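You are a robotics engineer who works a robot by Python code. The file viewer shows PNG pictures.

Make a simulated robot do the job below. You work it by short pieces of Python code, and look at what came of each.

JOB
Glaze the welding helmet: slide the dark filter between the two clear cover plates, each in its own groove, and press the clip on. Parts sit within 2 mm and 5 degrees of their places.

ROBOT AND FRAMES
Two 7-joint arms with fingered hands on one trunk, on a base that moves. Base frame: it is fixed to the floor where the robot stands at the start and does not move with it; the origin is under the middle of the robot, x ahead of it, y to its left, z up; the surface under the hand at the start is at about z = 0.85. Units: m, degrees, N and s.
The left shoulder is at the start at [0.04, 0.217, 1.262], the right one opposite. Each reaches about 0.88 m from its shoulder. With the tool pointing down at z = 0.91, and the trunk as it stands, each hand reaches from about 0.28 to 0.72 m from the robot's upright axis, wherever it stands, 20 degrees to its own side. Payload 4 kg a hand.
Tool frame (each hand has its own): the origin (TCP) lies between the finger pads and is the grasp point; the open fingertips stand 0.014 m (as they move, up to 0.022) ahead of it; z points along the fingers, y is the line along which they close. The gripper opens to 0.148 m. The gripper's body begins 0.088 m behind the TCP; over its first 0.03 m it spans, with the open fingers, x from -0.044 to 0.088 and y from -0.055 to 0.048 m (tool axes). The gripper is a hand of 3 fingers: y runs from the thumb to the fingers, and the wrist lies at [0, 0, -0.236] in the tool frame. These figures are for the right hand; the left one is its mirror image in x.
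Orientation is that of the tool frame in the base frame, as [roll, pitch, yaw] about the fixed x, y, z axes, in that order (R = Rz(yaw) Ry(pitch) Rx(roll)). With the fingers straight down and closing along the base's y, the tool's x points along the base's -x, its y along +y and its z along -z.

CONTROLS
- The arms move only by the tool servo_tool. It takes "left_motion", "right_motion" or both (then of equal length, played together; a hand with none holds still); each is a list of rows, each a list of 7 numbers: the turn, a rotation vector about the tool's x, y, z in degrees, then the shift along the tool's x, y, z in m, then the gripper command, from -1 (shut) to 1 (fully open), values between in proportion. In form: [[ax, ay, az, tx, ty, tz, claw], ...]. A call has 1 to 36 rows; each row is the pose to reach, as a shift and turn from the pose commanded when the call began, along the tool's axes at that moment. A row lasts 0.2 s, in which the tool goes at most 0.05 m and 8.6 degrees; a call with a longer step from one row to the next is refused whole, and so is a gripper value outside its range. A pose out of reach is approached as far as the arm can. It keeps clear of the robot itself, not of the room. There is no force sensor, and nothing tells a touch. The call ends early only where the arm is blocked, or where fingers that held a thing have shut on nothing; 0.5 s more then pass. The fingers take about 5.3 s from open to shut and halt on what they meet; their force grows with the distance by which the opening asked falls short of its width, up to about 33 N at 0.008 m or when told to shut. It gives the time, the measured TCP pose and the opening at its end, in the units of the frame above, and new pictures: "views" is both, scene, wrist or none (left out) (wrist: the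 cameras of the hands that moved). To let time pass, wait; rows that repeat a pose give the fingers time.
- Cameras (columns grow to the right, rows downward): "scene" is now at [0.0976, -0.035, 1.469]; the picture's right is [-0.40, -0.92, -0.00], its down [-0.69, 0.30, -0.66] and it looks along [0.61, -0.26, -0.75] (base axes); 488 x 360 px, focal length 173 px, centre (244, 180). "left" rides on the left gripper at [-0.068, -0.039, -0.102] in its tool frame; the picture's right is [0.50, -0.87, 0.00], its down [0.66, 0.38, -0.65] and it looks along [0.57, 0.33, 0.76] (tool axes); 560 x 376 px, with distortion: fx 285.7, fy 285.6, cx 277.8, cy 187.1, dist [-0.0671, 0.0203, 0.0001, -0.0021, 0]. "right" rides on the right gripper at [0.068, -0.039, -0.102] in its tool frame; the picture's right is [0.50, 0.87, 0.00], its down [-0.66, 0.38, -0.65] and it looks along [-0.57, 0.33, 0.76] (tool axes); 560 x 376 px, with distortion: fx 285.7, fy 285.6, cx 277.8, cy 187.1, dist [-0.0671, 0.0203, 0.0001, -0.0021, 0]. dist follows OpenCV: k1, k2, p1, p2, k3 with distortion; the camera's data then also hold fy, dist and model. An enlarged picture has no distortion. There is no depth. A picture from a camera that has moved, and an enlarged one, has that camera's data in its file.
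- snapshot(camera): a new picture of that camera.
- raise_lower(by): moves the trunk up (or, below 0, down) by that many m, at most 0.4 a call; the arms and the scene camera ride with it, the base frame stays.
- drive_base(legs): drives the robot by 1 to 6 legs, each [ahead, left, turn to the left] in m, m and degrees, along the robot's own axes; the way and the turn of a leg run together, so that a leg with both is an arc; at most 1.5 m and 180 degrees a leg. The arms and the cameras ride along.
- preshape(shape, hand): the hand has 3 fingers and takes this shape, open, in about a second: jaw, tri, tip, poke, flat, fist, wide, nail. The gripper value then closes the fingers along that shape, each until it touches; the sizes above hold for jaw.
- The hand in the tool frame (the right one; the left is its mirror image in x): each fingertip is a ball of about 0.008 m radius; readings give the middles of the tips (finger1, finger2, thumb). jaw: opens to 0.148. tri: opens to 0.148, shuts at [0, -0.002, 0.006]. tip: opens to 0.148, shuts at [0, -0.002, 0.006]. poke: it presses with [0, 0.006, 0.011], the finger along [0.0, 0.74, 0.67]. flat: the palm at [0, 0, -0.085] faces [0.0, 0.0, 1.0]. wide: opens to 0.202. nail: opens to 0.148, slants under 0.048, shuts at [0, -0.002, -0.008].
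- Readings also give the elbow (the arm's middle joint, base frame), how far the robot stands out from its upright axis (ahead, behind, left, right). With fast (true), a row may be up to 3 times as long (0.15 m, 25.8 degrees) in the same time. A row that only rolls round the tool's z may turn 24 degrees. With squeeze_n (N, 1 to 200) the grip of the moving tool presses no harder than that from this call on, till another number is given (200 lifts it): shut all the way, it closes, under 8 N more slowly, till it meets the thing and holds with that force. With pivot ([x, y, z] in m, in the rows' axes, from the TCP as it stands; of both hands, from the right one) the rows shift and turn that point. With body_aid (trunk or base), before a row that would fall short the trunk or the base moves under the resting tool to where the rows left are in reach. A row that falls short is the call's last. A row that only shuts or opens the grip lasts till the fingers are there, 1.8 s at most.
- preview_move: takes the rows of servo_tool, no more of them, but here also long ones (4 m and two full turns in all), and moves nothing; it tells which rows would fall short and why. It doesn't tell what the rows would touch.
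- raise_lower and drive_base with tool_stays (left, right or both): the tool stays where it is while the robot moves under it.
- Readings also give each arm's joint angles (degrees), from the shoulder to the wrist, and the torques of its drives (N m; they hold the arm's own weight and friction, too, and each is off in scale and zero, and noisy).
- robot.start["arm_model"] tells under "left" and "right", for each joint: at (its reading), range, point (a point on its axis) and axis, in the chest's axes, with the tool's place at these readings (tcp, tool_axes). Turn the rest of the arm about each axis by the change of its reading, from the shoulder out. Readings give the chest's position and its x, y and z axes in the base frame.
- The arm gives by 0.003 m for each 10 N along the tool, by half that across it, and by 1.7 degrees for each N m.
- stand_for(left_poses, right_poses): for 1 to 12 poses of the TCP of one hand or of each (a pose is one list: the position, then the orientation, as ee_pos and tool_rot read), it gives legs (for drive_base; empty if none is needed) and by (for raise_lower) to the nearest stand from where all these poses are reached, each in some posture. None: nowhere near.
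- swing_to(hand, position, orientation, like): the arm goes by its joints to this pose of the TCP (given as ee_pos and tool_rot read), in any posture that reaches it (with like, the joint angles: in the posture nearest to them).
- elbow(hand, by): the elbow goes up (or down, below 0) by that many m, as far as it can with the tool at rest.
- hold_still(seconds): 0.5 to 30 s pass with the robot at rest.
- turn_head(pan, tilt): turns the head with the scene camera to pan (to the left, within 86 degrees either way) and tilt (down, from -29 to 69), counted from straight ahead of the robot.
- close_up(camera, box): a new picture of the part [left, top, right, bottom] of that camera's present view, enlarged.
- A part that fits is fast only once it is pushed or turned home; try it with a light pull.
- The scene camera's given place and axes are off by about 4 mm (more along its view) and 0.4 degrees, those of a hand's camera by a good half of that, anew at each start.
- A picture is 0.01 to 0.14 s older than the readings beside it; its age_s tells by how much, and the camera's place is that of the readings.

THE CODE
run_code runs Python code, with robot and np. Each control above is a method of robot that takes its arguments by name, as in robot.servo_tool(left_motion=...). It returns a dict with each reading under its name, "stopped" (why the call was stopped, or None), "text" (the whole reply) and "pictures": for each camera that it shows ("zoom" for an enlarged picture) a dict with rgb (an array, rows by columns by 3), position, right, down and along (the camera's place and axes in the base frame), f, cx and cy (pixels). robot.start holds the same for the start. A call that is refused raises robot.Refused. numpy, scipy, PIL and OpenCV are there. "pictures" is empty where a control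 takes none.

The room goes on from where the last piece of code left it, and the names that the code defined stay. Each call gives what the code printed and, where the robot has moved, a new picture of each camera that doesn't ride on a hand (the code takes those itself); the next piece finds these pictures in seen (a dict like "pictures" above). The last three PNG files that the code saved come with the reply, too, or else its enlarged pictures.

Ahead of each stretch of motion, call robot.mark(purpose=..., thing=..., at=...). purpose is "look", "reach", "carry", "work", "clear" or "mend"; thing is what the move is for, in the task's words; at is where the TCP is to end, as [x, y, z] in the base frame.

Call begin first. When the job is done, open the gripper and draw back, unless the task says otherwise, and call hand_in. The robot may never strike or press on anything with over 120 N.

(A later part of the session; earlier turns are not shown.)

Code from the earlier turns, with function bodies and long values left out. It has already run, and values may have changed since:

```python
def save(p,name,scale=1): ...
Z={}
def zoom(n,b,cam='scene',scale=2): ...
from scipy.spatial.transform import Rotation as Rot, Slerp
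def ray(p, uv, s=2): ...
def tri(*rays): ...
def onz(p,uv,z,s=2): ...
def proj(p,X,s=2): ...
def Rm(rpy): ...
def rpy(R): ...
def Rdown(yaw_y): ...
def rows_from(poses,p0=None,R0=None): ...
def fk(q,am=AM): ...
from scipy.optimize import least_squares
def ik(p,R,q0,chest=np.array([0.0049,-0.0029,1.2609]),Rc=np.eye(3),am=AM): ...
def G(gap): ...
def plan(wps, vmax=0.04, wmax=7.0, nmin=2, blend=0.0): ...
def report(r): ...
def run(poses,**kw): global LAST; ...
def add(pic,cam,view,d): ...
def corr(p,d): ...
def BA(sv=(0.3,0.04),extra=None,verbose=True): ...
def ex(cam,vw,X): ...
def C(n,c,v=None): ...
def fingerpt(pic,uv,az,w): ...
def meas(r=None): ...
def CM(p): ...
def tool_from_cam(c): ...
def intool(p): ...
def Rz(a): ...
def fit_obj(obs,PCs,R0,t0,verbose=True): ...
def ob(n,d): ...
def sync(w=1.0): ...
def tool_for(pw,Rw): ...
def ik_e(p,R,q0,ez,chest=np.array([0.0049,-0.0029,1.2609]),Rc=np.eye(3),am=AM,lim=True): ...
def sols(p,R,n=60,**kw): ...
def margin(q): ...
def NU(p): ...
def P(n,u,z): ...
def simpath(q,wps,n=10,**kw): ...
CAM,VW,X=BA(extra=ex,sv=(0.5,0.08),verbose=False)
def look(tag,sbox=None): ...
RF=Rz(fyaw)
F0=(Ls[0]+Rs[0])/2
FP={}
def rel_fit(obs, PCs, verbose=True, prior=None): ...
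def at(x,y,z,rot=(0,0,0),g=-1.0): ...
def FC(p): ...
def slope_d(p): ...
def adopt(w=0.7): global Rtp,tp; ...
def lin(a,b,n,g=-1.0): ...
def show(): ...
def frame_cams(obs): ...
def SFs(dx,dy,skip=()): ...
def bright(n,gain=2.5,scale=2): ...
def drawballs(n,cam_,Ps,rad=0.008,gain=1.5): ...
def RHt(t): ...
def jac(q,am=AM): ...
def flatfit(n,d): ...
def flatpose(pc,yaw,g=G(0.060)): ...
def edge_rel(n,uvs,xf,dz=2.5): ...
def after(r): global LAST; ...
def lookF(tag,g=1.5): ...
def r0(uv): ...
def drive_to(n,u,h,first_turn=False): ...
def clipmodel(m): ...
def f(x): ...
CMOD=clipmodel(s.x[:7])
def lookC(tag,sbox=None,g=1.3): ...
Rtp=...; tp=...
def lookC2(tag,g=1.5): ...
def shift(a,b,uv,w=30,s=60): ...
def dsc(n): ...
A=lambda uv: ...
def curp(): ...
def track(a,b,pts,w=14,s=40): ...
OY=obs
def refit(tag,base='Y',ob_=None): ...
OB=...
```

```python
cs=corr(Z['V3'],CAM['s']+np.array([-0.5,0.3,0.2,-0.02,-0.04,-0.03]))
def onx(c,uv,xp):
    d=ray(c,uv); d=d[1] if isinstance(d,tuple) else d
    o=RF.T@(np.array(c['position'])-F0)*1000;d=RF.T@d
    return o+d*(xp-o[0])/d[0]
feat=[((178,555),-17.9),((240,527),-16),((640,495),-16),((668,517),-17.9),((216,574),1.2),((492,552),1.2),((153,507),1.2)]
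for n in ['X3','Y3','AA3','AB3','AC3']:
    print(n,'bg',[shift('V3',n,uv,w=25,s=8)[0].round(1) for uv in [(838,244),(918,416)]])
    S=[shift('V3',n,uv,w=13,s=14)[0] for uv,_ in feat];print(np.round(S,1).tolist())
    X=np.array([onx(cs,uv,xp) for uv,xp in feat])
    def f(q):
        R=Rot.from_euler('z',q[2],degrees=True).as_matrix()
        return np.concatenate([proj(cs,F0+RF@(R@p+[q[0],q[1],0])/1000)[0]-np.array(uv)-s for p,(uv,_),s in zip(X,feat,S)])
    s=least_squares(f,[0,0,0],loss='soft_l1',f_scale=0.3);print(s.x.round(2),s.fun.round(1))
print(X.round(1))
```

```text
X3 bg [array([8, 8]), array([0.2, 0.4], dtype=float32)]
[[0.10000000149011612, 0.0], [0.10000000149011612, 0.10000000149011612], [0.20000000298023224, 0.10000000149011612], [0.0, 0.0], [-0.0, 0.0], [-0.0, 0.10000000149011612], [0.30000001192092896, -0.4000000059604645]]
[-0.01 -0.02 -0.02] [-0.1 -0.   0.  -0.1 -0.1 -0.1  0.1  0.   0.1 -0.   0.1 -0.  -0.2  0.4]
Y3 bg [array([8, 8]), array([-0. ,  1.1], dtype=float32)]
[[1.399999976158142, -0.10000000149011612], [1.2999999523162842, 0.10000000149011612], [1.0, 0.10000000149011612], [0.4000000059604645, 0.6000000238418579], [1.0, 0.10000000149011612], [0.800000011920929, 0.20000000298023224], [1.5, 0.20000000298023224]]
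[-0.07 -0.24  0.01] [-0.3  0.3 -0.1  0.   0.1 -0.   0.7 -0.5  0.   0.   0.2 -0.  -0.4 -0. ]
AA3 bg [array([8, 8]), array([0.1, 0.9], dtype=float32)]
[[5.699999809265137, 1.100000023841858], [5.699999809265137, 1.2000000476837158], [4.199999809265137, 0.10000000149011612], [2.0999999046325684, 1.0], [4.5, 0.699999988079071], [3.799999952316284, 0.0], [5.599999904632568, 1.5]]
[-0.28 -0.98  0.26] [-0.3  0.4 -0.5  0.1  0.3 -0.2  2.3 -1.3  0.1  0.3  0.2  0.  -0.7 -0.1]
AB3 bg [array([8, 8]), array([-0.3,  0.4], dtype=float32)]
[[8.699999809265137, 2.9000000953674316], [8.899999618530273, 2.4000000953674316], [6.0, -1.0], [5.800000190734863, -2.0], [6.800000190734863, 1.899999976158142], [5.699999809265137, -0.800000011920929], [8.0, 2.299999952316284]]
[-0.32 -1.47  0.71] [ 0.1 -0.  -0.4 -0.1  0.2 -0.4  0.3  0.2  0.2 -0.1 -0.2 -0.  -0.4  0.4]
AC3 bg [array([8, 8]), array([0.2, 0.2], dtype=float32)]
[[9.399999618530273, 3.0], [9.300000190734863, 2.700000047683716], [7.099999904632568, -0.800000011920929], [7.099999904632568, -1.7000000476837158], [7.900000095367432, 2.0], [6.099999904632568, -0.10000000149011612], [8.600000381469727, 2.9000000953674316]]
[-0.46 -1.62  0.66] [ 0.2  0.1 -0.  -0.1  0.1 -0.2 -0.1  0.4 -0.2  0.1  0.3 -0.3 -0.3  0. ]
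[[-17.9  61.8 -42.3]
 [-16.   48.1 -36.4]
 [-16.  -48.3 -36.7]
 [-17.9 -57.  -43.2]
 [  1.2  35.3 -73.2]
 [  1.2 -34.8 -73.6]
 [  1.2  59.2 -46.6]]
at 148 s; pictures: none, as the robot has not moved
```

```python
F00,RF0=F0.copy(),RF.copy();XF=X.copy()
VP=dict(Lh=(194,337),L3=(271,422),R3=(719,385),Lbo=(211,369))
def helmet(n):
    global F0,RF
    S=[shift('V3',n,uv,w=13,s=22)[0] for uv,_ in feat]
    def f(q):
        R=Rot.from_euler('z',q[2],degrees=True).as_matrix()
        return np.concatenate([proj(cs,F00+RF0@(R@p+[q[0],q[1],0])/1000)[0]-np.array(uv)-s for p,(uv,_),s in zip(XF,feat,S)])
    s=least_squares(f,[0,0,0],loss='soft_l1',f_scale=0.3);q=s.x;print('helmet',q.round(2),s.fun.round(1))
    F0=F00+RF0@np.array([q[0],q[1],0])/1000;RF=RF0@Rot.from_euler('z',q[2],degrees=True).as_matrix()
    return {k:tuple(np.array(v)+proj(cs,F0+RF@np.array(FP[k])/1000)[0]-proj(cs,F00+RF0@np.array(FP[k])/1000)[0]) for k,v in VP.items()}
def refit(tag,base='AB',ob_=None,fix={}):
    global OL
    ob_=ob_ or OB
    vp=helmet(tag+'3')
    o={tag+'1':('r',track(base+'1',tag+'1',ob_[base+'1'][1])),tag+'2':('r',track(base+'2',tag+'2',ob_[base+'2'][1])),
       tag+'3':('s',dict(**track(base+'3',tag+'3',{k:v for k,v in ob_[base+'3'][1].items() if k in CMOD},w=12),**vp))}
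    for i,d in fix.items(): o[tag+i][1].update(d)
    for n in o: print(n,{k:tuple(np.round(v).astype(int).tolist()) for k,v in o[n][1].items()})
    OL=o
    out=rel_fit(o,CMOD);x=out[0]
    R_=Rot.from_rotvec(np.radians(x[3:6])).as_matrix()
    for k in ['NRb','NLb','FRb','FLb','NLo','FLo']: print(k,(x[:3]+R_@CMOD[k]*1000).round(1))
    print('hand as unbent clip',(RF.T@(out[1]+out[2]@tp-F0)*1000).round(2),Rot.from_matrix(RF.T@out[2]@Rtp).as_rotvec(degrees=True).round(2),'cmd',curp().round(2))
    return out
x,pa,Ra,tp2,Rtp2=refit('Y','Y',OY)
x,pa,Ra,tp2,Rtp2=refit('AA','Y',OY)
x,pa,Ra,tp2,Rtp2=refit('AB')
x,pa,Ra,tp2,Rtp2=refit('AC')
```

```text
helmet [-0.07 -0.24  0.01] [-0.3  0.3 -0.1  0.   0.1 -0.   0.7 -0.5  0.   0.   0.2 -0.  -0.4 -0. ]
Y1 {'NR': (392, 97), 'NL': (634, 261), 'NRb': (349, 54), 'Lh': (684, 223)}
Y2 {'FR': (192, 629), 'FL': (363, 686), 'rNR': (589, 111), 'rNL': (651, 139), 'rFR': (391, 438), 'rFL': (456, 460)}
Y3 {'NLo': (215, 328), 'NRo': (249, 396), 'NLb': (194, 389), 'NRb': (228, 454), 'FRo': (811, 326), 'FRb': (780, 386), 'Lh': (195, 337), 'L3': (272, 422), 'R3': (720, 385), 'Lbo': (212, 369)}
from readings [-8.42  1.6  16.95  0.34 -0.33 -0.22]
fit [-10.26   0.45  16.82  -2.82   0.8    0.53] sd [0.2  0.13 0.26 0.13 0.28 0.12]
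res [-0.1 -0.7  0.9 -0.3  1.2  0.9 -1.9 -0.1  1.1  0.2 -0.6 -0.3 -1.5 -1.3  1.2  0.8  0.9  0.1 -1.1  1.  -1.4  2.3  2.3 -1.4 -0.7  0.9  1.1 -0.5  1.1
  0.7 -0.3  0.  -0.3 -1.3  1.1 -2.1 -0.7 -0.6 -2.2  2.1 -1.3 -0.4  0.3 -0.5  0.1 -0.3  0.3 -0.  -0.2 -0.4 -0.2 -0.4]
NRb [-21.4  62.2  -4.6]
NLb [-0.9 62.4 -4.9]
FRb [-20.2 -63.3   1.6]
FLb [  0.3 -63.2   1.3]
NLo [-0.6 63.3 13.3]
FLo [  0.6 -62.3  19.5]
hand as unbent clip [-10.08   0.63  16.33] [ 0.26 -0.35 -0.18] cmd [-12.53  -0.26  18.8   -1.5    0.    -0.51]
helmet [-0.28 -0.98  0.26] [-0.3  0.4 -0.5  0.1  0.3 -0.2  2.3 -1.3  0.1  0.3  0.2  0.  -0.7 -0.1]
AA1 {'NR': (383, 92), 'NL': (629, 254), 'NRb': (344, 51), 'Lh': (680, 214)}
AA2 {'FR': (201, 631), 'FL': (372, 686), 'rNR': (585, 109), 'rNL': (649, 135), 'rFR': (393, 437), 'rFL': (458, 458)}
AA3 {'NLo': (220, 329), 'NRo': (254, 397), 'NLb': (199, 389), 'NRb': (233, 454), 'FRo': (815, 326), 'FRb': (784, 386), 'Lh': (199, 338), 'L3': (277, 423), 'R3': (724, 385), 'Lbo': (216, 370)}
from readings [-9.73 -0.45 16.62  0.33 -0.09 -0.96]
fit [-10.45   0.4   17.    -2.76   0.29   0.53] sd [0.2  0.13 0.26 0.13 0.28 0.11]
res [-0.3 -0.6  0.7 -0.5  1.2  0.9 -1.7 -0.1  0.7 -0.4 -0.7  0.1 -1.  -1.8  1.   1.   1.   0.1 -0.9  1.5 -1.5  2.2  2.6 -1.4 -0.8  0.7  1.1 -0.2  1.2
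  0.7 -0.7  0.1 -0.3 -1.3  1.1 -2.1 -0.5 -0.7 -2.3  2.1 -0.1 -0.7 -0.5 -0.6  0.2 -0.3  0.2 -0.  -0.3 -0.4 -0.3 -0.4]
NRb [-21.4  62.2  -4.4]
NLb [-0.9 62.4 -4.6]
FRb [-20.2 -63.4   1.6]
FLb [  0.3 -63.2   1.5]
NLo [-0.8 63.3 13.6]
FLo [  0.4 -62.3  19.7]
hand as unbent clip [-10.42   0.51  16.66] [ 0.25 -0.13 -0.9 ] cmd [-12.31   0.54  18.8   -1.5    0.    -0.76]
helmet [-0.32 -1.47  0.71] [ 0.1 -0.  -0.4 -0.1  0.2 -0.4  0.3  0.2  0.2 -0.1 -0.2 -0.  -0.4  0.4]
AB1 {'NR': (398, 99), 'NL': (646, 266), 'NRb': (365, 45), 'Lh': (677, 211)}
AB2 {'FR': (201, 605), 'FL': (369, 665), 'rNR': (584, 115), 'rNL': (646, 145), 'rFR': (389, 431), 'rFL': (453, 454)}
AB3 {'NLo': (224, 319), 'NRo': (257, 387), 'NLb': (201, 379), 'NRb': (234, 445), 'FRo': (818, 329), 'FRb': (785, 389), 'Lh': (202, 340), 'L3': (280, 424), 'R3': (725, 383), 'Lbo': (219, 372)}
from readings [-9.87  1.59 17.79 -1.39  0.17 -1.49]
fit [-10.69   0.8   18.33  -1.7    0.11  -0.63] sd [0.2  0.13 0.26 0.13 0.28 0.11]
res [-0.1 -0.8  1.1 -0.1  1.3  0.7 -1.9 -0.1  1.2  0.1 -0.6 -0.7 -1.8 -0.8  1.1  0.8  0.7  0.1 -1.   0.9 -1.4  2.4  2.2 -1.  -1.1  1.   1.3 -0.5  1.3
  0.6 -0.3 -0.3 -0.3 -1.4  1.1 -2.2 -0.7 -0.6 -2.3  2.  -0.8  0.4 -0.1 -0.1  0.2  0.1 -0.1  0.1 -0.5 -0.4 -0.2 -0.7]
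NRb [-20.3  63.2  -2. ]
NLb [ 0.2 63.  -2. ]
FRb [-21.7 -62.5   1.7]
FLb [ -1.2 -62.7   1.7]
NLo [ 0.2 63.5 16.2]
FLo [ -1.1 -62.2  19.9]
hand as unbent clip [-10.61   0.76  18.27] [-1.38  0.12 -1.49] cmd [-12.27   1.12  18.8   -1.5    0.01  -1.21]
helmet [-0.46 -1.62  0.66] [ 0.2  0.1 -0.  -0.1  0.1 -0.2 -0.1  0.4 -0.2  0.1  0.3 -0.3 -0.3  0. ]
AC1 {'NR': (405, 103), 'NL': (652, 272), 'NRb': (372, 48), 'Lh': (681, 214)}
AC2 {'FR': (198, 601), 'FL': (367, 662), 'rNR': (585, 116), 'rNL': (647, 146), 'rFR': (387, 430), 'rFL': (451, 453)}
AC3 {'NLo': (226, 317), 'NRo': (258, 385), 'NLb': (202, 377), 'NRb': (235, 443), 'FRo': (823, 331), 'FRb': (789, 390), 'Lh': (203, 340), 'L3': (281, 425), 'R3': (726, 384), 'Lbo': (220, 372)}
from readings [-10.66   1.12  19.9   -1.25   0.19  -1.45]
fit [-11.23   0.88  19.    -1.58  -0.    -1.01] sd [0.2  0.13 0.26 0.13 0.28 0.11]
res [-0.1 -0.9  0.9 -0.3  1.3  0.9 -2.   0.1  1.2  0.4 -1.3 -0.2 -1.6 -1.2  1.3  0.7  1.1 -0.  -0.8  0.7 -1.1  2.   2.5 -1.2 -0.8  0.9  1.6 -0.4  0.9
  0.5 -0.6  0.1 -0.6 -1.3  0.9 -2.  -0.4 -0.7 -2.5  2.1 -0.4 -0.6  0.4 -0.7 -0.1 -0.   0.3 -0.  -0.2 -0.4 -0.4 -0.5]
NRb [-20.4  63.4  -1.2]
NLb [ 0.1 63.  -1.2]
FRb [-22.6 -62.3   2.2]
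FLb [ -2.1 -62.6   2.3]
NLo [ 0.1 63.5 17. ]
FLo [ -2.1 -62.1  20.4]
hand as unbent clip [-11.2    0.85  19.03] [-1.35  0.16 -1.46] cmd [-12.13   1.26  18.8   -1.5    0.01  -1.16]
at 148 s; pictures: none, as the robot has not moved
```

```python
robot.mark(purpose='carry',thing='clip',at=list(map(float,at(-11,0,16)[0])))
w1=[-12.2,0.35,18.8,-1.5,0,-0.9];w2=[-12.0,-0.2,16.0,0,0,-0.6]
r=run(lin(curp(),w1,2)+lin(w1,w2,5))
lookC2('AD')
x,pa,Ra,tp2,Rtp2=refit('AD')
```

```text
stopped None
t 149.0
right_ee_pos [0.3465, -0.609, 1.0528]
right_tool_rot [-179.0, 0.0, 70.7]
right_finger_gap 0.0089
right_fingertips [[0.0073, 0.0048, 0.0061], [-0.0065, 0.0044, 0.0047], [0.0003, -0.0159, 0.0062]]
right_joint angles [67.8, 78.3, -66.0, 87.1, 123.1, -113.4, 63.9]
right_joint torques [9.75, 7.65, 7.81, -1.3, 0.07, 0.0, -0.05]
right_elbow [0.0681, -0.6128, 1.2846]
chest position [-0.0623, -0.0465, 1.3117]
cmd [ 0.3447 -0.6093  1.0536] [-178.9143   -0.2002   71.2901]
cam in tool [ 0.0672 -0.039  -0.1013]
helmet [-0.58 -1.78  0.67] [ 0.4  0.1 -0.4  0.   0.2 -0.4  0.3  0.4 -0.4  0.   0.  -0.3 -0.2  0. ]
AD1 {'NR': (417, 109), 'NL': (662, 281), 'NRb': (386, 51), 'Lh': (710, 212)}
AD2 {'FR': (196, 594), 'FL': (362, 658), 'rNR': (586, 120), 'rNL': (648, 150), 'rFR': (387, 429), 'rFL': (450, 453)}
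AD3 {'NLo': (231, 322), 'NRo': (263, 391), 'NLb': (205, 381), 'NRb': (237, 448), 'FRo': (819, 347), 'FRb': (784, 406), 'Lh': (204, 341), 'L3': (282, 425), 'R3': (727, 384), 'Lbo': (221, 372)}
from readings [-9.86 -0.2  15.03 -0.19 -0.05 -0.89]
fit [-11.3   -0.53  15.74   0.01  -0.58  -0.95] sd [0.2  0.13 0.26 0.13 0.28 0.11]
res [ 0.1 -0.7  0.8 -0.2  0.9  0.9 -1.9 -0.1  0.9  0.9 -0.4 -0.3 -1.1 -1.3  1.3  0.6  0.4 -0.  -1.2  0.6 -1.5  1.9  2.7 -1.1 -0.8  0.9  1.4 -0.5  1.2
  0.9 -0.9  0.1 -0.5 -1.3  1.  -2.1 -0.3 -0.8 -2.4  2.1 -1.  -0.2 -0.5 -1.  -0.2 -0.5  0.3 -0.  -0.2 -0.4 -0.4 -0.3]
NRb [-20.3  62.5  -2.8]
NLb [ 0.2 62.2 -2.6]
FRb [-22.4 -63.2  -2.9]
FLb [ -1.9 -63.6  -2.7]
NLo [-0.  62.2 15.6]
FLo [ -2.1 -63.6  15.5]
hand as unbent clip [-11.39  -0.57  15.73] [-0.36 -0.06 -0.85] cmd [-11.87  -0.04  16.    -0.     0.    -0.61]
at 149 s; pictures: scene, AD1.png, AD2.png, AD3.png
```

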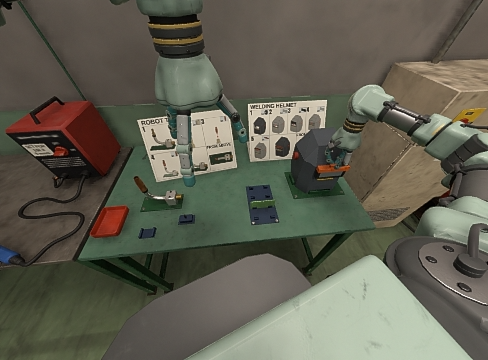

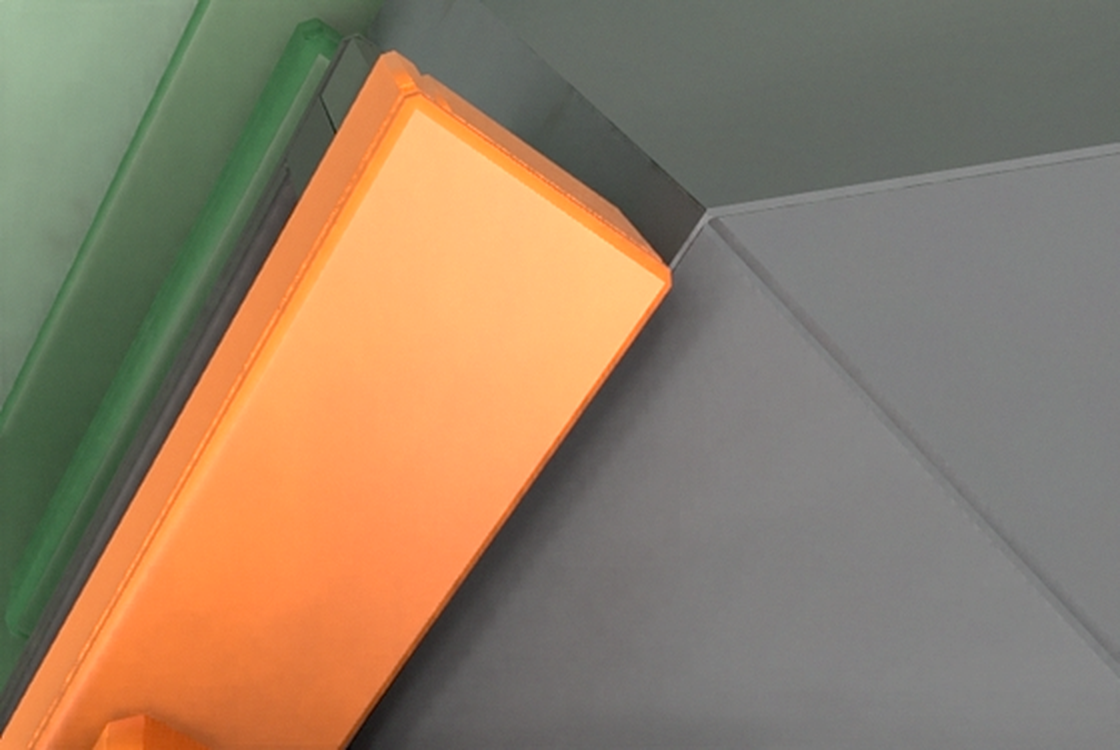

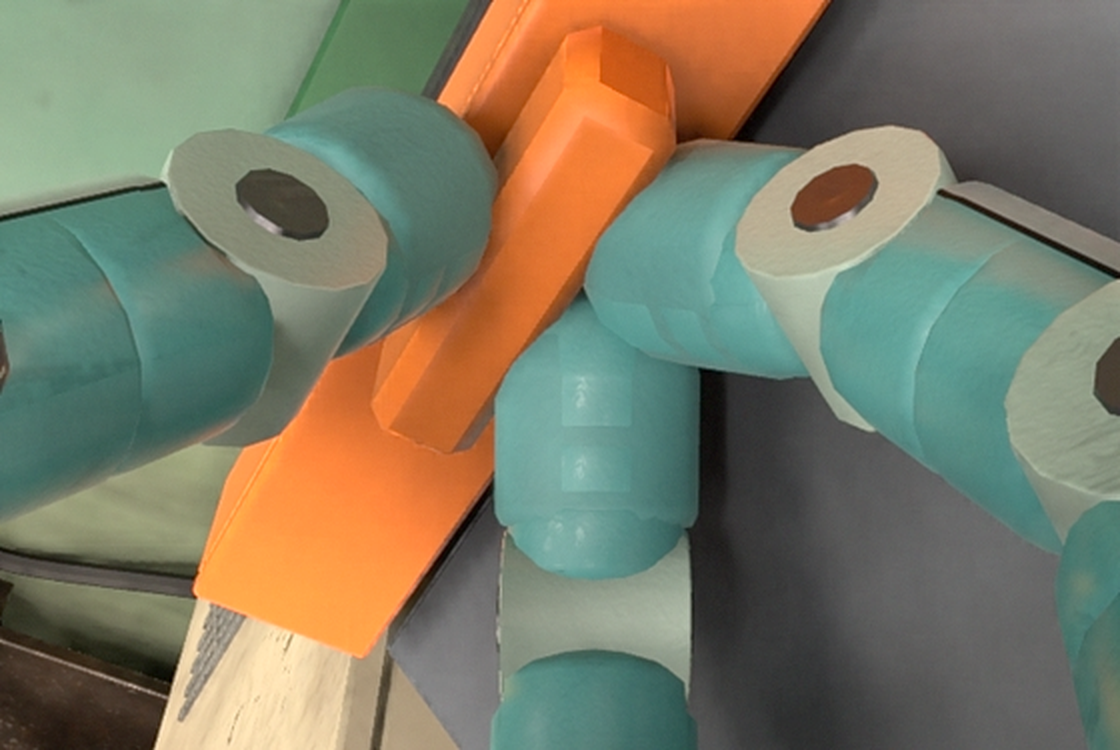

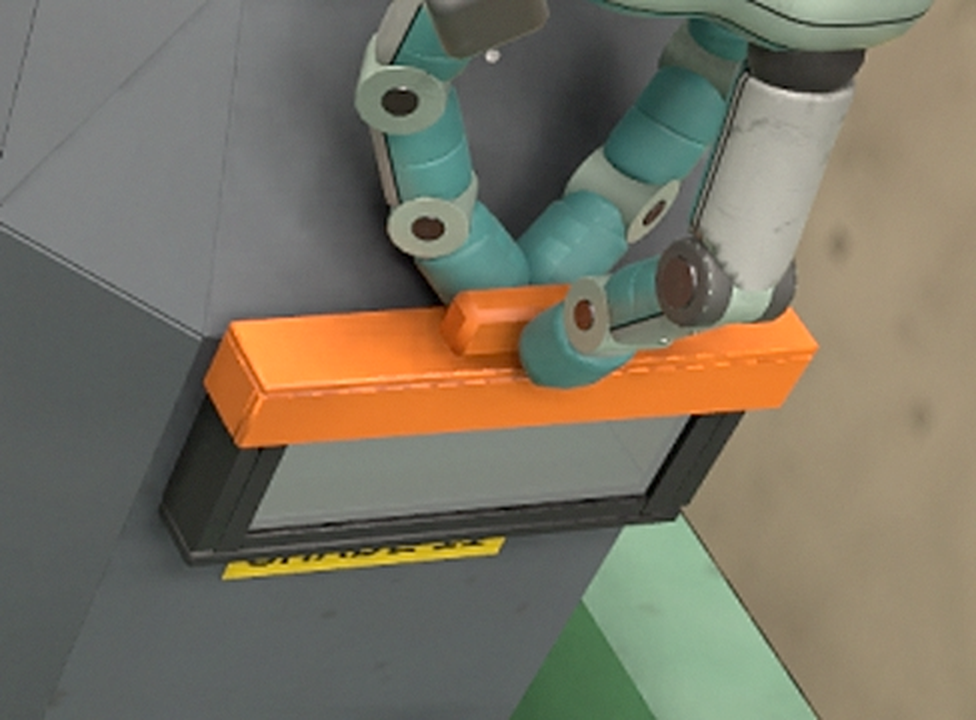

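```python
OD=OL
robot.mark(purpose='work',thing='clip',at=list(map(float,at(-10.5,0,12)[0])))
w1=[-11.1,0.4,15.2,0.2,0,0.1];w2=[-11.1,0.4,12.2,0.2,0,0.1]
r=run(lin(curp(),w1,2)+lin(w1,w2,3))
lookC2('AE')
x,pa,Ra,tp2,Rtp2=refit('AE','AD',OD)
```

```text
stopped None
t 150.2
right_ee_pos [0.349, -0.609, 1.051]
right_tool_rot [-178.8, -0.5, 71.7]
right_finger_gap 0.0089
right_fingertips [[0.0073, 0.0048, 0.0061], [-0.0065, 0.0044, 0.0047], [0.0003, -0.0159, 0.0062]]
right_joint angles [67.4, 78.2, -65.8, 86.6, 123.2, -112.8, 62.3]
right_joint torques [8.71, 6.3, 6.71, -1.12, 0.05, 0.13, -0.06]
right_elbow [0.0647, -0.6133, 1.2829]
chest position [-0.0626, -0.0463, 1.3117]
cmd [ 0.3456 -0.6091  1.0498] [-178.9117   -0.4001   71.9988]
cam in tool [ 0.0666 -0.0416 -0.1025]
helmet [-0.44 -1.52  0.7 ] [-0.1  0.2  0.   0.  -0.   0.   1.  -0.1 -0.   0.   0.1 -0.2 -0.5 -0.1]
AE1 {'NR': (418, 113), 'NL': (660, 285), 'NRb': (383, 59), 'Lh': (713, 229)}
AE2 {'FR': (181, 598), 'FL': (355, 665), 'rNR': (588, 121), 'rNL': (650, 150), 'rFR': (387, 432), 'rFL': (449, 457)}
AE3 {'NLo': (228, 328), 'NRo': (260, 396), 'NLb': (202, 388), 'NRb': (235, 454), 'FRo': (814, 347), 'FRb': (780, 406), 'Lh': (203, 340), 'L3': (280, 425), 'R3': (726, 384), 'Lbo': (220, 372)}
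from readings [-10.1   -0.37  14.55   0.31  -0.08  -0.2 ]
fit [-11.17  -0.38  14.6   -0.33   0.17  -0.65] sd [0.2  0.13 0.26 0.13 0.28 0.11]
res [ 0.5 -0.6  0.9  0.1  1.   0.4 -2.1 -0.3  3.6  2.3 -1.3 -0.7 -1.2 -1.4  1.1  0.9 -0.6 -0.3 -1.7  0.1 -1.9  2.2  2.3 -1.2 -0.8  1.   1.6 -0.8  1.4
  0.7 -0.3  0.7 -0.3 -1.3  1.1 -2.2 -0.8 -1.  -2.3  2.  -0.6 -0.6 -0.2 -0.8  0.7 -0.9 -0.1 -0.1 -0.5 -0.4 -0.3 -0.3]
NRb [-20.8  62.5  -4.2]
NLb [-0.3 62.3 -4.3]
FRb [-22.2 -63.2  -3.5]
FLb [ -1.7 -63.5  -3.6]
NLo [-0.2 62.4 13.9]
FLo [ -1.6 -63.4  14.6]
hand as unbent clip [-11.04  -0.17  14.36] [ 0.2  -0.13 -0.02] cmd [-11.25   0.15  12.2    0.2   -0.     0.07]
at 150 s; pictures: scene, AE1.png, AE2.png, AE3.png
```

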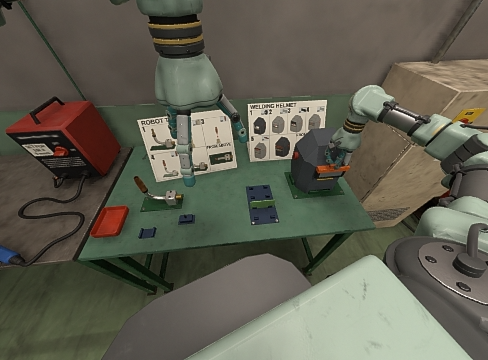

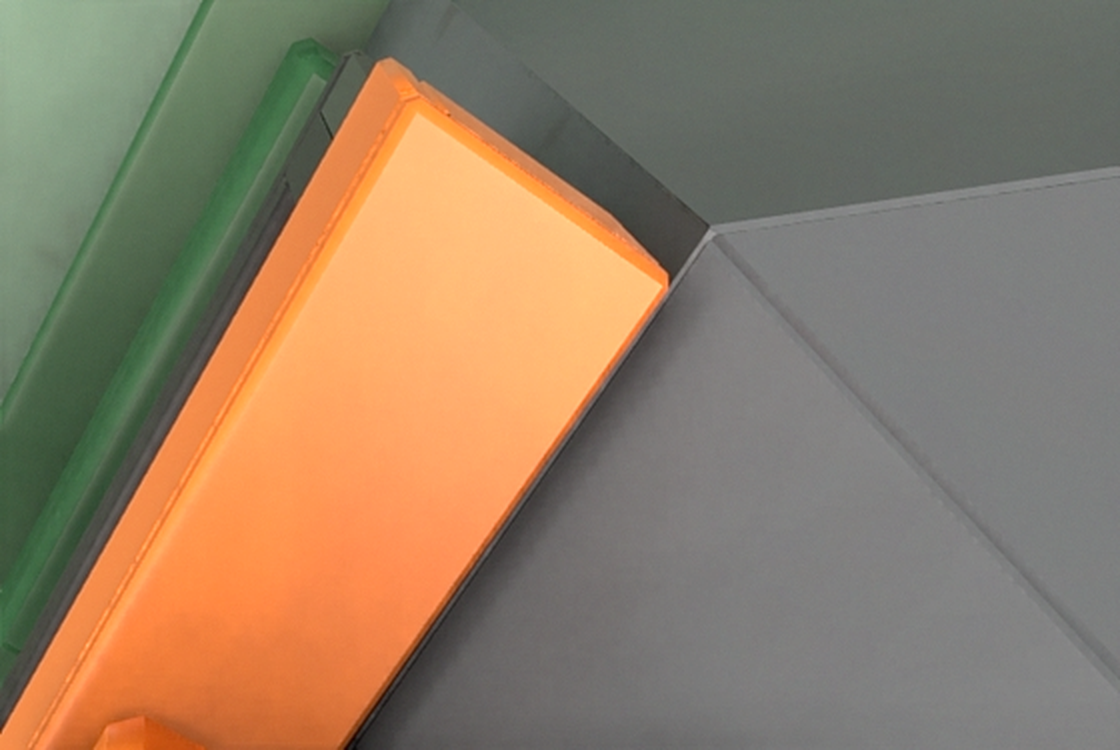

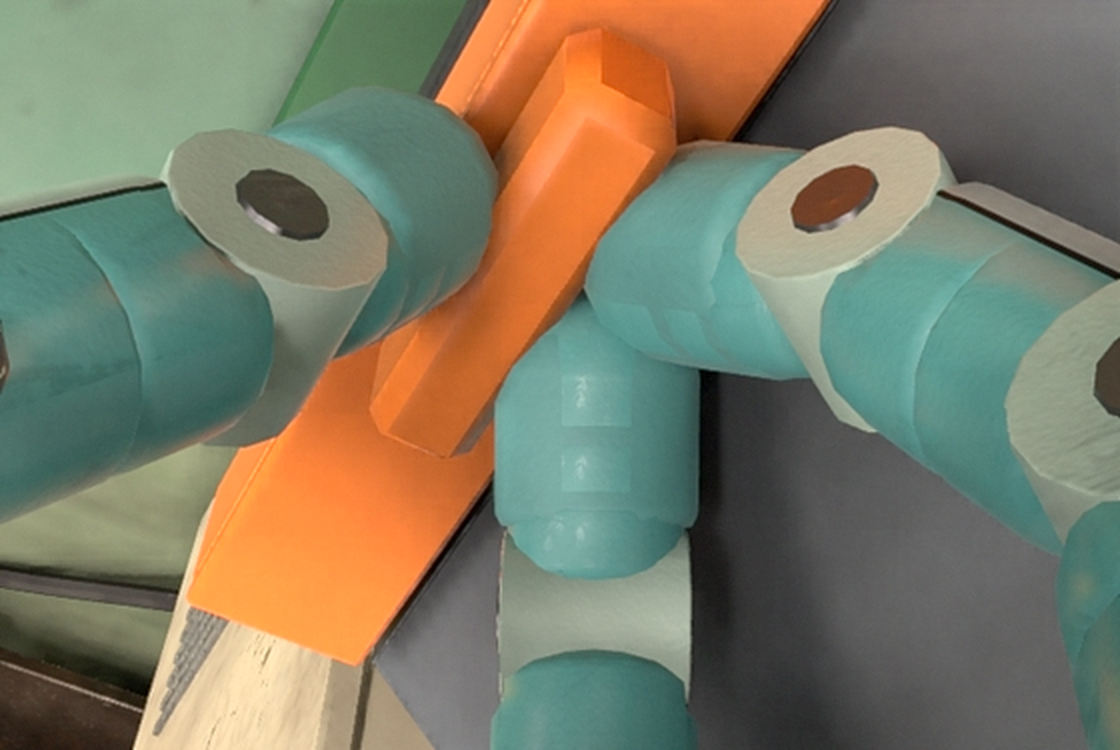

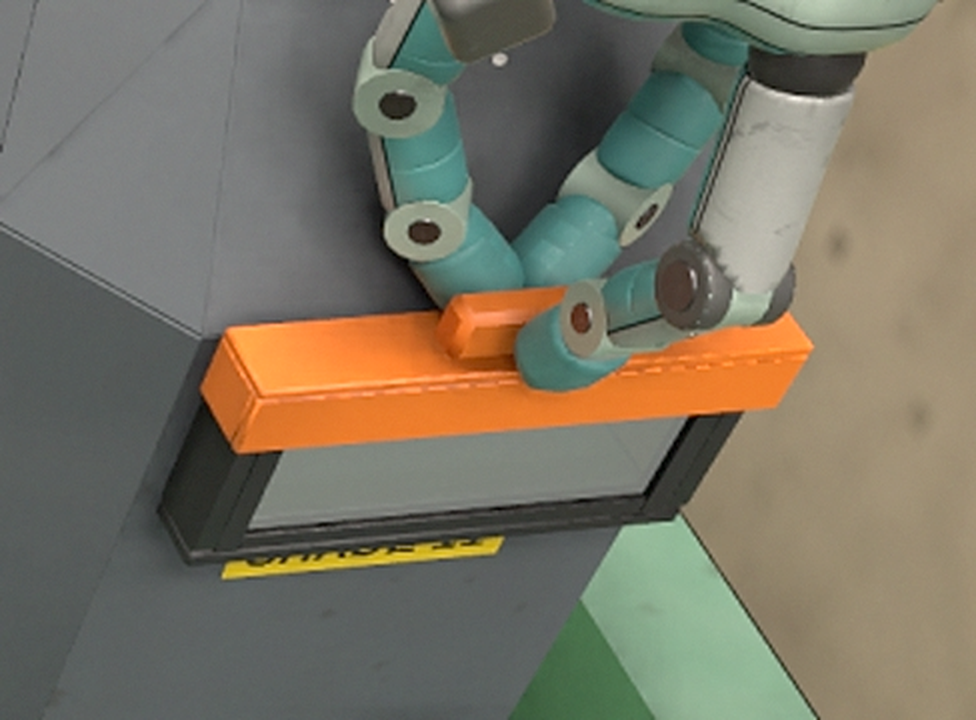

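```python
OE=OL;OE['AE2'][1]['FR']=(189,603)
w1=[-10.3,0.4,13.8,0.3,0,0.4];w2=[-10.3,0.4,7.0,0.3,0,0.3]
r=run(lin(curp(),w1,2)+lin(w1,w2,5)+lin(w2,w2,1))
lookC2('AF')
x,pa,Ra,tp2,Rtp2=refit('AF','AE',OE)
```

```text
stopped None
t 151.8
right_ee_pos [0.3494, -0.6084, 1.0506]
right_tool_rot [-179.2, -0.7, 72.2]
right_finger_gap 0.0093
right_fingertips [[0.0059, 0.0041, 0.005], [-0.0057, 0.0043, 0.0052], [0.0002, -0.0178, 0.0057]]
right_joint angles [67.1, 77.9, -65.6, 86.1, 122.7, -112.3, 61.3]
right_joint torques [6.11, 4.44, 4.52, -1.46, -0.03, 0.36, -0.04]
right_elbow [0.0698, -0.6106, 1.2819]
chest position [-0.0638, -0.0454, 1.3118]
cmd [ 0.3466 -0.6092  1.0446] [-178.911    -0.5001   72.2281]
cam in tool [ 0.0668 -0.0404 -0.1001]
helmet [-0.12 -1.44  0.74] [-0.   0.5 -0.1 -0.1  0.2  0.1  0.7 -0.2 -0.3  0.1  0.2 -0.4 -0.9 -0.1]
AF1 {'NR': (417, 122), 'NL': (657, 296), 'NRb': (381, 66), 'Lh': (709, 243)}
AF2 {'FR': (173, 605), 'FL': (342, 669), 'rNR': (583, 127), 'rNL': (645, 158), 'rFR': (379, 438), 'rFL': (441, 463)}
AF3 {'NLo': (224, 330), 'NRo': (256, 398), 'NLb': (198, 389), 'NRb': (231, 455), 'FRo': (808, 349), 'FRb': (774, 408), 'Lh': (202, 340), 'L3': (280, 424), 'R3': (725, 383), 'Lbo': (219, 371)}
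from readings [-9.59  0.28 11.74  0.4  -0.25  0.15]
fit [-10.86  -0.16  13.46  -0.36   0.09  -0.73] sd [0.2  0.13 0.26 0.13 0.28 0.11]
res [ 0.5 -0.7  0.9  0.1  1.   0.6 -2.1 -0.4  2.3  1.4  0.2 -0.2 -1.3 -1.3  1.1  0.9 -0.5 -0.1 -1.7  0.3 -2.3  2.2  2.3 -1.7 -0.8  1.1  1.6 -0.3  1.6
  0.6 -0.4  0.8 -0.1 -1.4  1.3 -2.4 -1.3 -0.9 -2.   2.  -0.6 -0.2 -0.7 -0.8  0.9 -0.9 -0.  -0.3 -0.2 -0.4 -0.5 -0.2]
NRb [-20.3  62.7  -5.4]
NLb [ 0.2 62.5 -5.4]
FRb [-21.9 -63.   -4.6]
FLb [ -1.4 -63.3  -4.7]
NLo [ 0.2 62.6 12.8]
FLo [ -1.4 -63.2  13.5]
hand as unbent clip [-10.34   0.48  12.51] [ 0.3  -0.33  0.34] cmd [-10.62   0.33   7.     0.3   -0.     0.25]
at 152 s; pictures: scene, AF1.png, AF2.png, AF3.png
```

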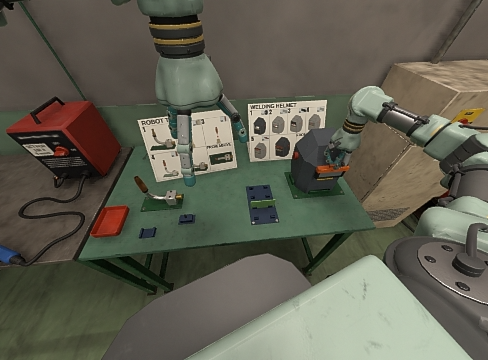

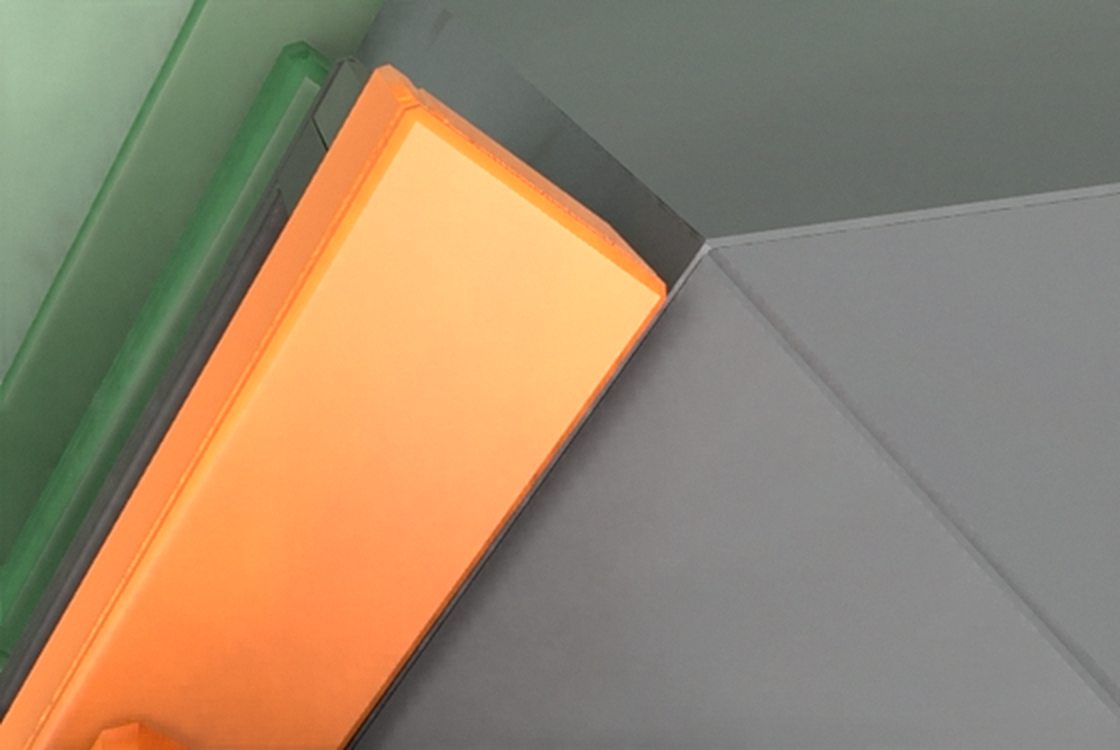

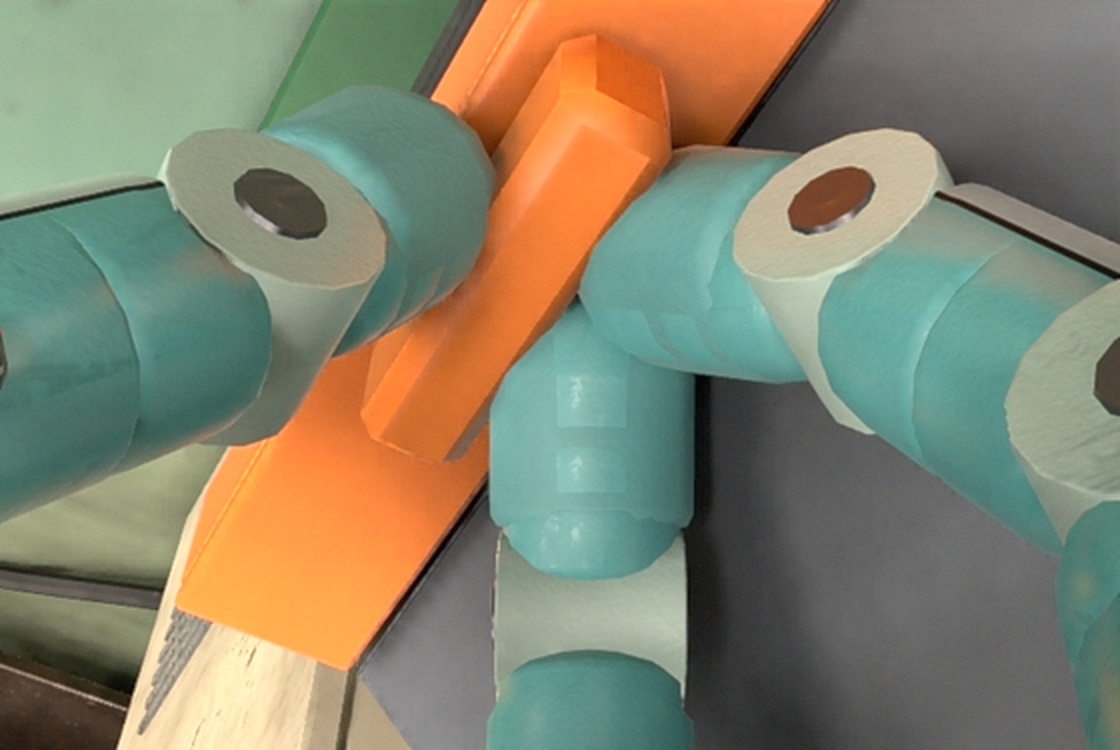

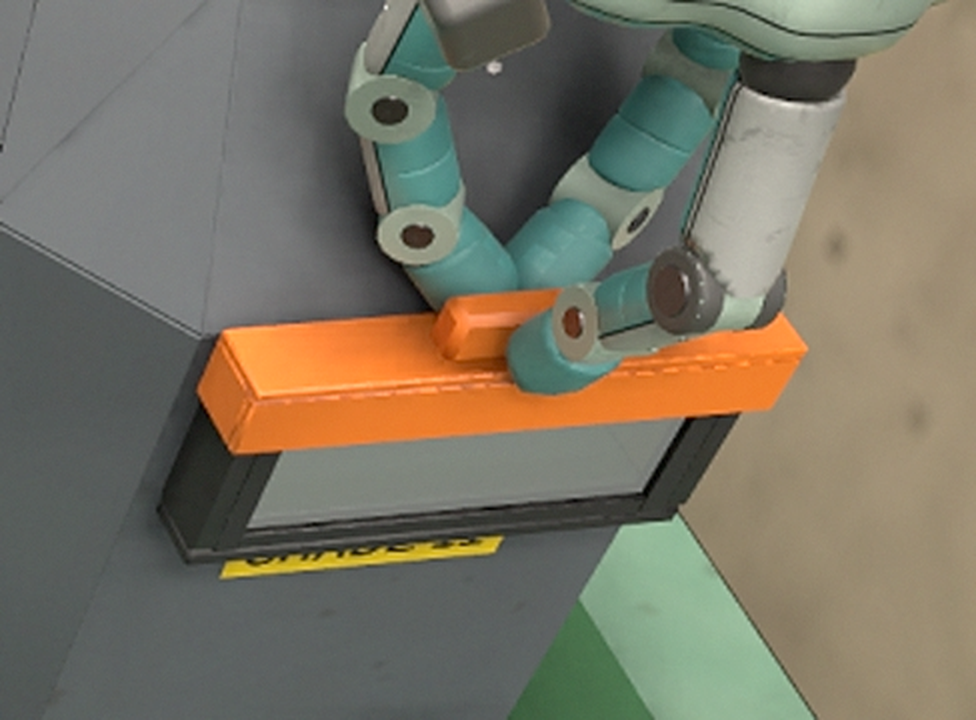

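```python
OF=OL;OF['AF2'][1].update(FR=(177,608),FL=(346,670))
w2=[-10.5,0.35,2.5,0.3,0,0.2]
r=run(lin(curp(),w2,3)+lin(w2,w2,1))
lookC2('AG')
x,pa,Ra,tp2,Rtp2=refit('AG','AF',OF)
```

```text
stopped None
t 152.7
right_ee_pos [0.3497, -0.6084, 1.0502]
right_tool_rot [-179.4, -0.6, 72.3]
right_finger_gap 0.0098
right_fingertips [[0.0059, 0.0041, 0.005], [-0.0057, 0.0043, 0.0052], [0.0002, -0.0178, 0.0057]]
right_joint angles [66.8, 77.9, -65.5, 85.7, 122.4, -111.8, 60.6]
right_joint torques [2.95, 4.57, 2.02, -1.59, -0.03, 0.35, -0.05]
right_elbow [0.0698, -0.6106, 1.2819]
chest position [-0.0653, -0.0444, 1.3115]
cmd [ 0.3467 -0.6092  1.0401] [-178.9107   -0.5001   72.1733]
cam in tool [ 0.066  -0.0411 -0.1008]
helmet [ 0.14 -1.51  0.68] [-0.3  0.5 -0.1  0.2  1.7 -0.5  1.6 -0.  -0.6  0.1  0.8 -0.5 -0.7 -0.1]
AG1 {'NR': (410, 118), 'NL': (652, 293), 'NRb': (374, 62), 'Lh': (702, 240)}
AG2 {'FR': (170, 610), 'FL': (340, 672), 'rNR': (577, 128), 'rNL': (639, 158), 'rFR': (372, 440), 'rFL': (434, 465)}
AG3 {'NLo': (224, 329), 'NRo': (256, 397), 'NLb': (198, 389), 'NRb': (231, 454), 'FRo': (806, 349), 'FRb': (772, 407), 'Lh': (202, 338), 'L3': (279, 423), 'R3': (725, 382), 'Lbo': (218, 370)}
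from readings [-10.1   -0.38  11.92   0.34  -0.46   0.34]
fit [-10.66  -0.17  13.29  -0.31  -0.1   -0.52] sd [0.2  0.12 0.26 0.13 0.28 0.11]
res [ 0.  -0.7  0.9 -0.2  1.1  0.8 -1.6 -0.2  1.6  0.2 -0.5 -0.2 -1.4 -1.2  1.1  1.2  0.2  0.2 -1.   0.3 -2.2  2.3  2.5 -1.3 -1.1  0.8  1.5 -0.4  1.5
  0.7 -0.4  0.2  0.2 -1.3  1.4 -2.4 -1.7 -0.5 -1.8  2.   0.4 -0.4 -0.2 -0.4  0.8 -0.2  0.4 -0.3  0.2 -0.3 -0.6 -0.3]
NRb [-20.3  62.7  -5.6]
NLb [ 0.2 62.5 -5.5]
FRb [-21.4 -63.1  -4.9]
FLb [ -0.9 -63.2  -4.8]
NLo [ 0.2 62.6 12.7]
FLo [ -1.  -63.1  13.4]
hand as unbent clip [-9.63  0.52 11.84] [ 0.33 -0.54  0.44] cmd [-10.75   0.41   2.5    0.3    0.     0.26]
at 153 s; pictures: scene, AG1.png, AG2.png, AG3.png
```

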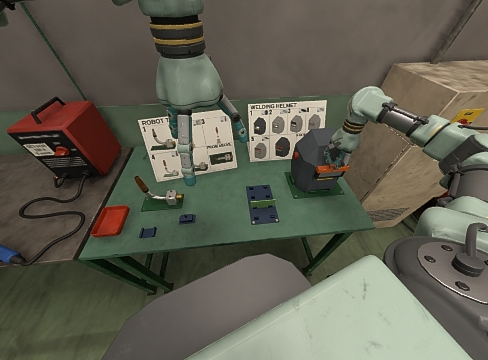

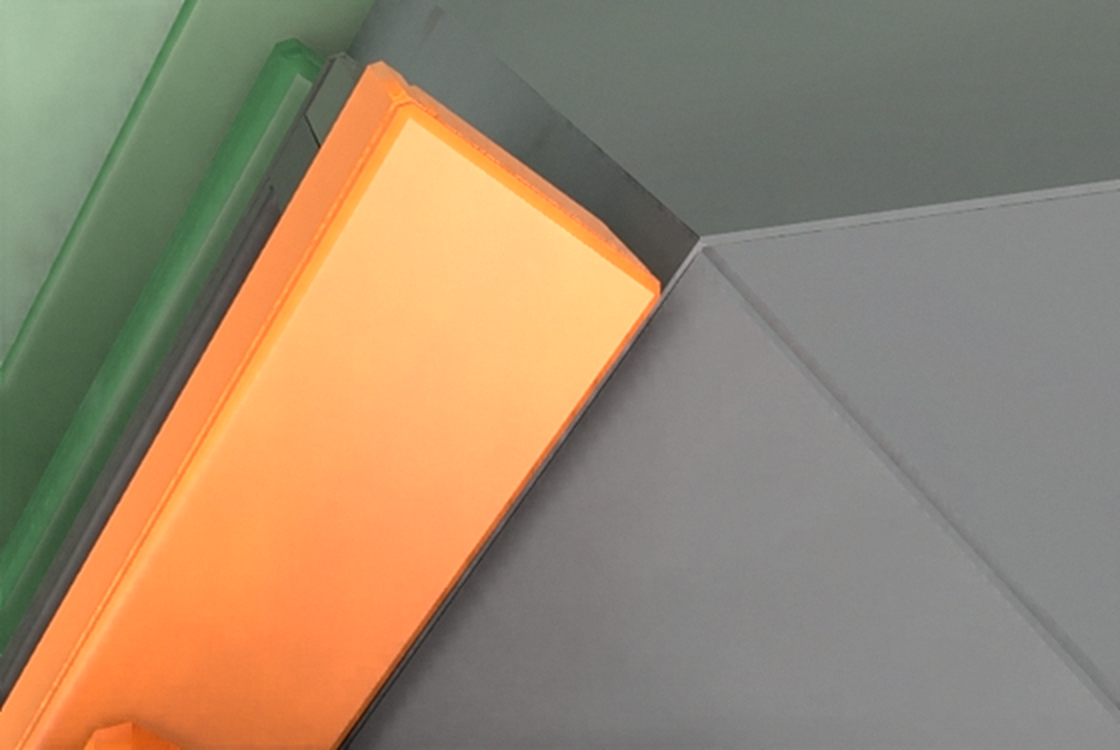

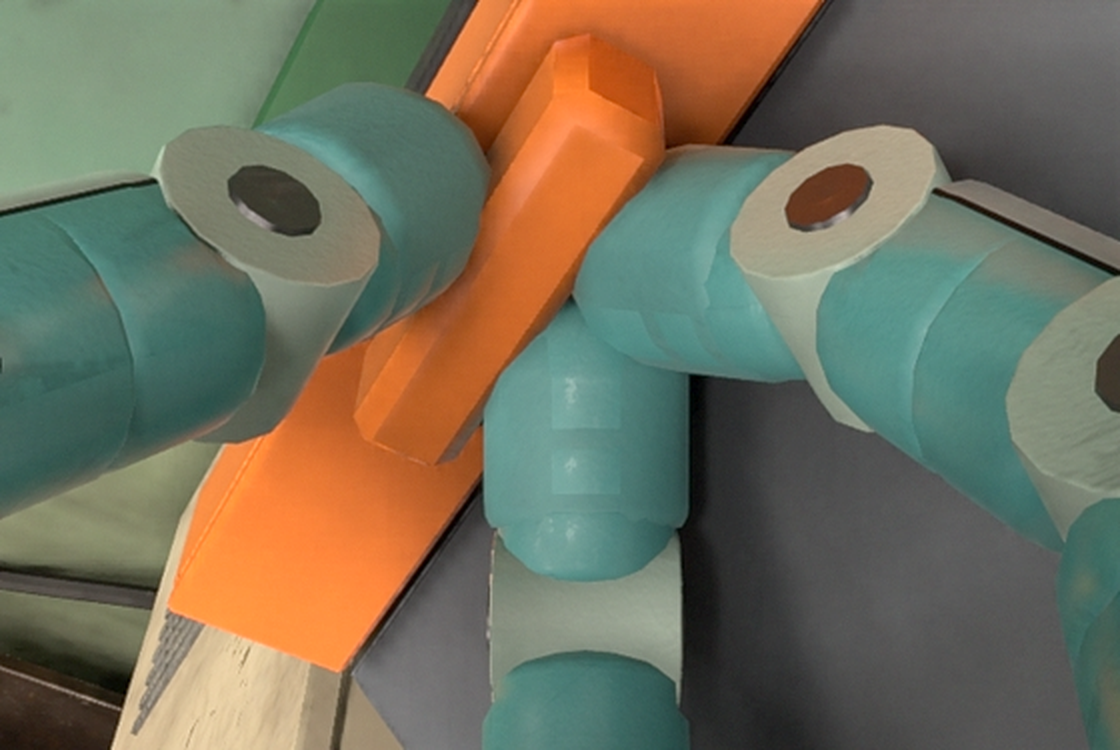

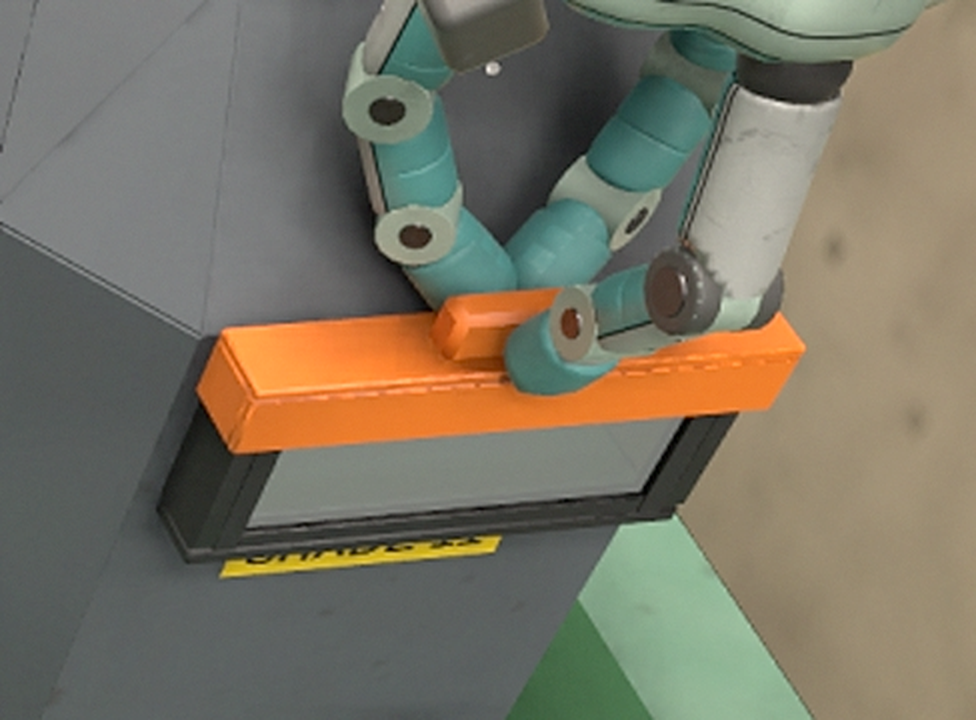

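```python
OG=OL
robot.mark(purpose='work',thing='clip',at=list(map(float,at(-10.8,0.2,16)[0])))
w2=[-10.9,0.2,16.0,0.1,0,-0.1]
r=run(lin(curp(),w2,6))
lookC2('AH')
x,pa,Ra,tp2,Rtp2=refit('AH','AG',OG)
```

```text
stopped None
t 154.4
right_ee_pos [0.3498, -0.61, 1.0522]
right_tool_rot [-179.0, -0.7, 71.8]
right_finger_gap 0.009
right_fingertips [[0.0075, 0.0051, 0.0055], [-0.0062, 0.0048, 0.0047], [-0.0002, -0.0169, 0.0053]]
right_joint angles [67.3, 78.3, -65.6, 86.6, 123.3, -112.8, 62.1]
right_joint torques [11.42, 8.26, 8.77, -0.96, 0.05, -0.04, 0.0]
right_elbow [0.0663, -0.612, 1.2836]
chest position [-0.0607, -0.0468, 1.311]
cmd [ 0.3465 -0.6093  1.0536] [-178.9128   -0.3002   71.8108]
cam in tool [ 0.0672 -0.0411 -0.1006]
helmet [ 0.   -2.06  0.65] [ 0.5  0.4 -0.1 -0.   0.1 -0.1 -0.1  0.6  0.2 -0.1 -0.6  0.  -0.1 -0.7]
AH1 {'NR': (415, 112), 'NL': (656, 284), 'NRb': (380, 58), 'Lh': (706, 231)}
AH2 {'FR': (189, 604), 'FL': (355, 664), 'rNR': (587, 118), 'rNL': (649, 148), 'rFR': (386, 430), 'rFL': (447, 455)}
AH3 {'NLo': (226, 328), 'NRo': (258, 396), 'NLb': (201, 388), 'NRb': (233, 454), 'FRo': (811, 347), 'FRb': (777, 406), 'Lh': (204, 339), 'L3': (282, 423), 'R3': (727, 382), 'Lbo': (221, 370)}
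from readings [-9.3   0.28 13.71  0.52 -0.11  0.03]
fit [-10.65  -0.17  13.62  -0.29  -0.05  -0.44] sd [0.2  0.12 0.26 0.13 0.28 0.11]
res [-0.1 -0.8  1.  -0.2  1.   1.  -1.8 -0.2  0.6 -0.1 -0.6  0.1 -1.2 -1.3  1.3  1.   0.3  0.2 -0.6  0.5 -2.2  2.3  3.  -0.8 -1.   0.5  1.7 -0.6  1.2
  0.7 -0.8  0.1 -0.4 -1.4  1.  -2.1 -0.2 -0.7 -2.4  2.  -0.8 -0.4 -0.2 -0.6 -0.1 -0.   0.2  0.  -0.5 -0.5 -0.2 -0.5]
NRb [-20.4  62.7  -5.2]
NLb [ 0.1 62.5 -5.2]
FRb [-21.4 -63.1  -4.6]
FLb [ -0.9 -63.2  -4.5]
NLo [ 0.1 62.6 13. ]
FLo [ -0.9 -63.1  13.7]
hand as unbent clip [-10.57   0.12  13.7 ] [ 0.44 -0.14  0.02] cmd [-10.76   0.74  16.     0.1    0.    -0.07]
at 154 s; pictures: scene, AH1.png, AH2.png, AH3.png
```

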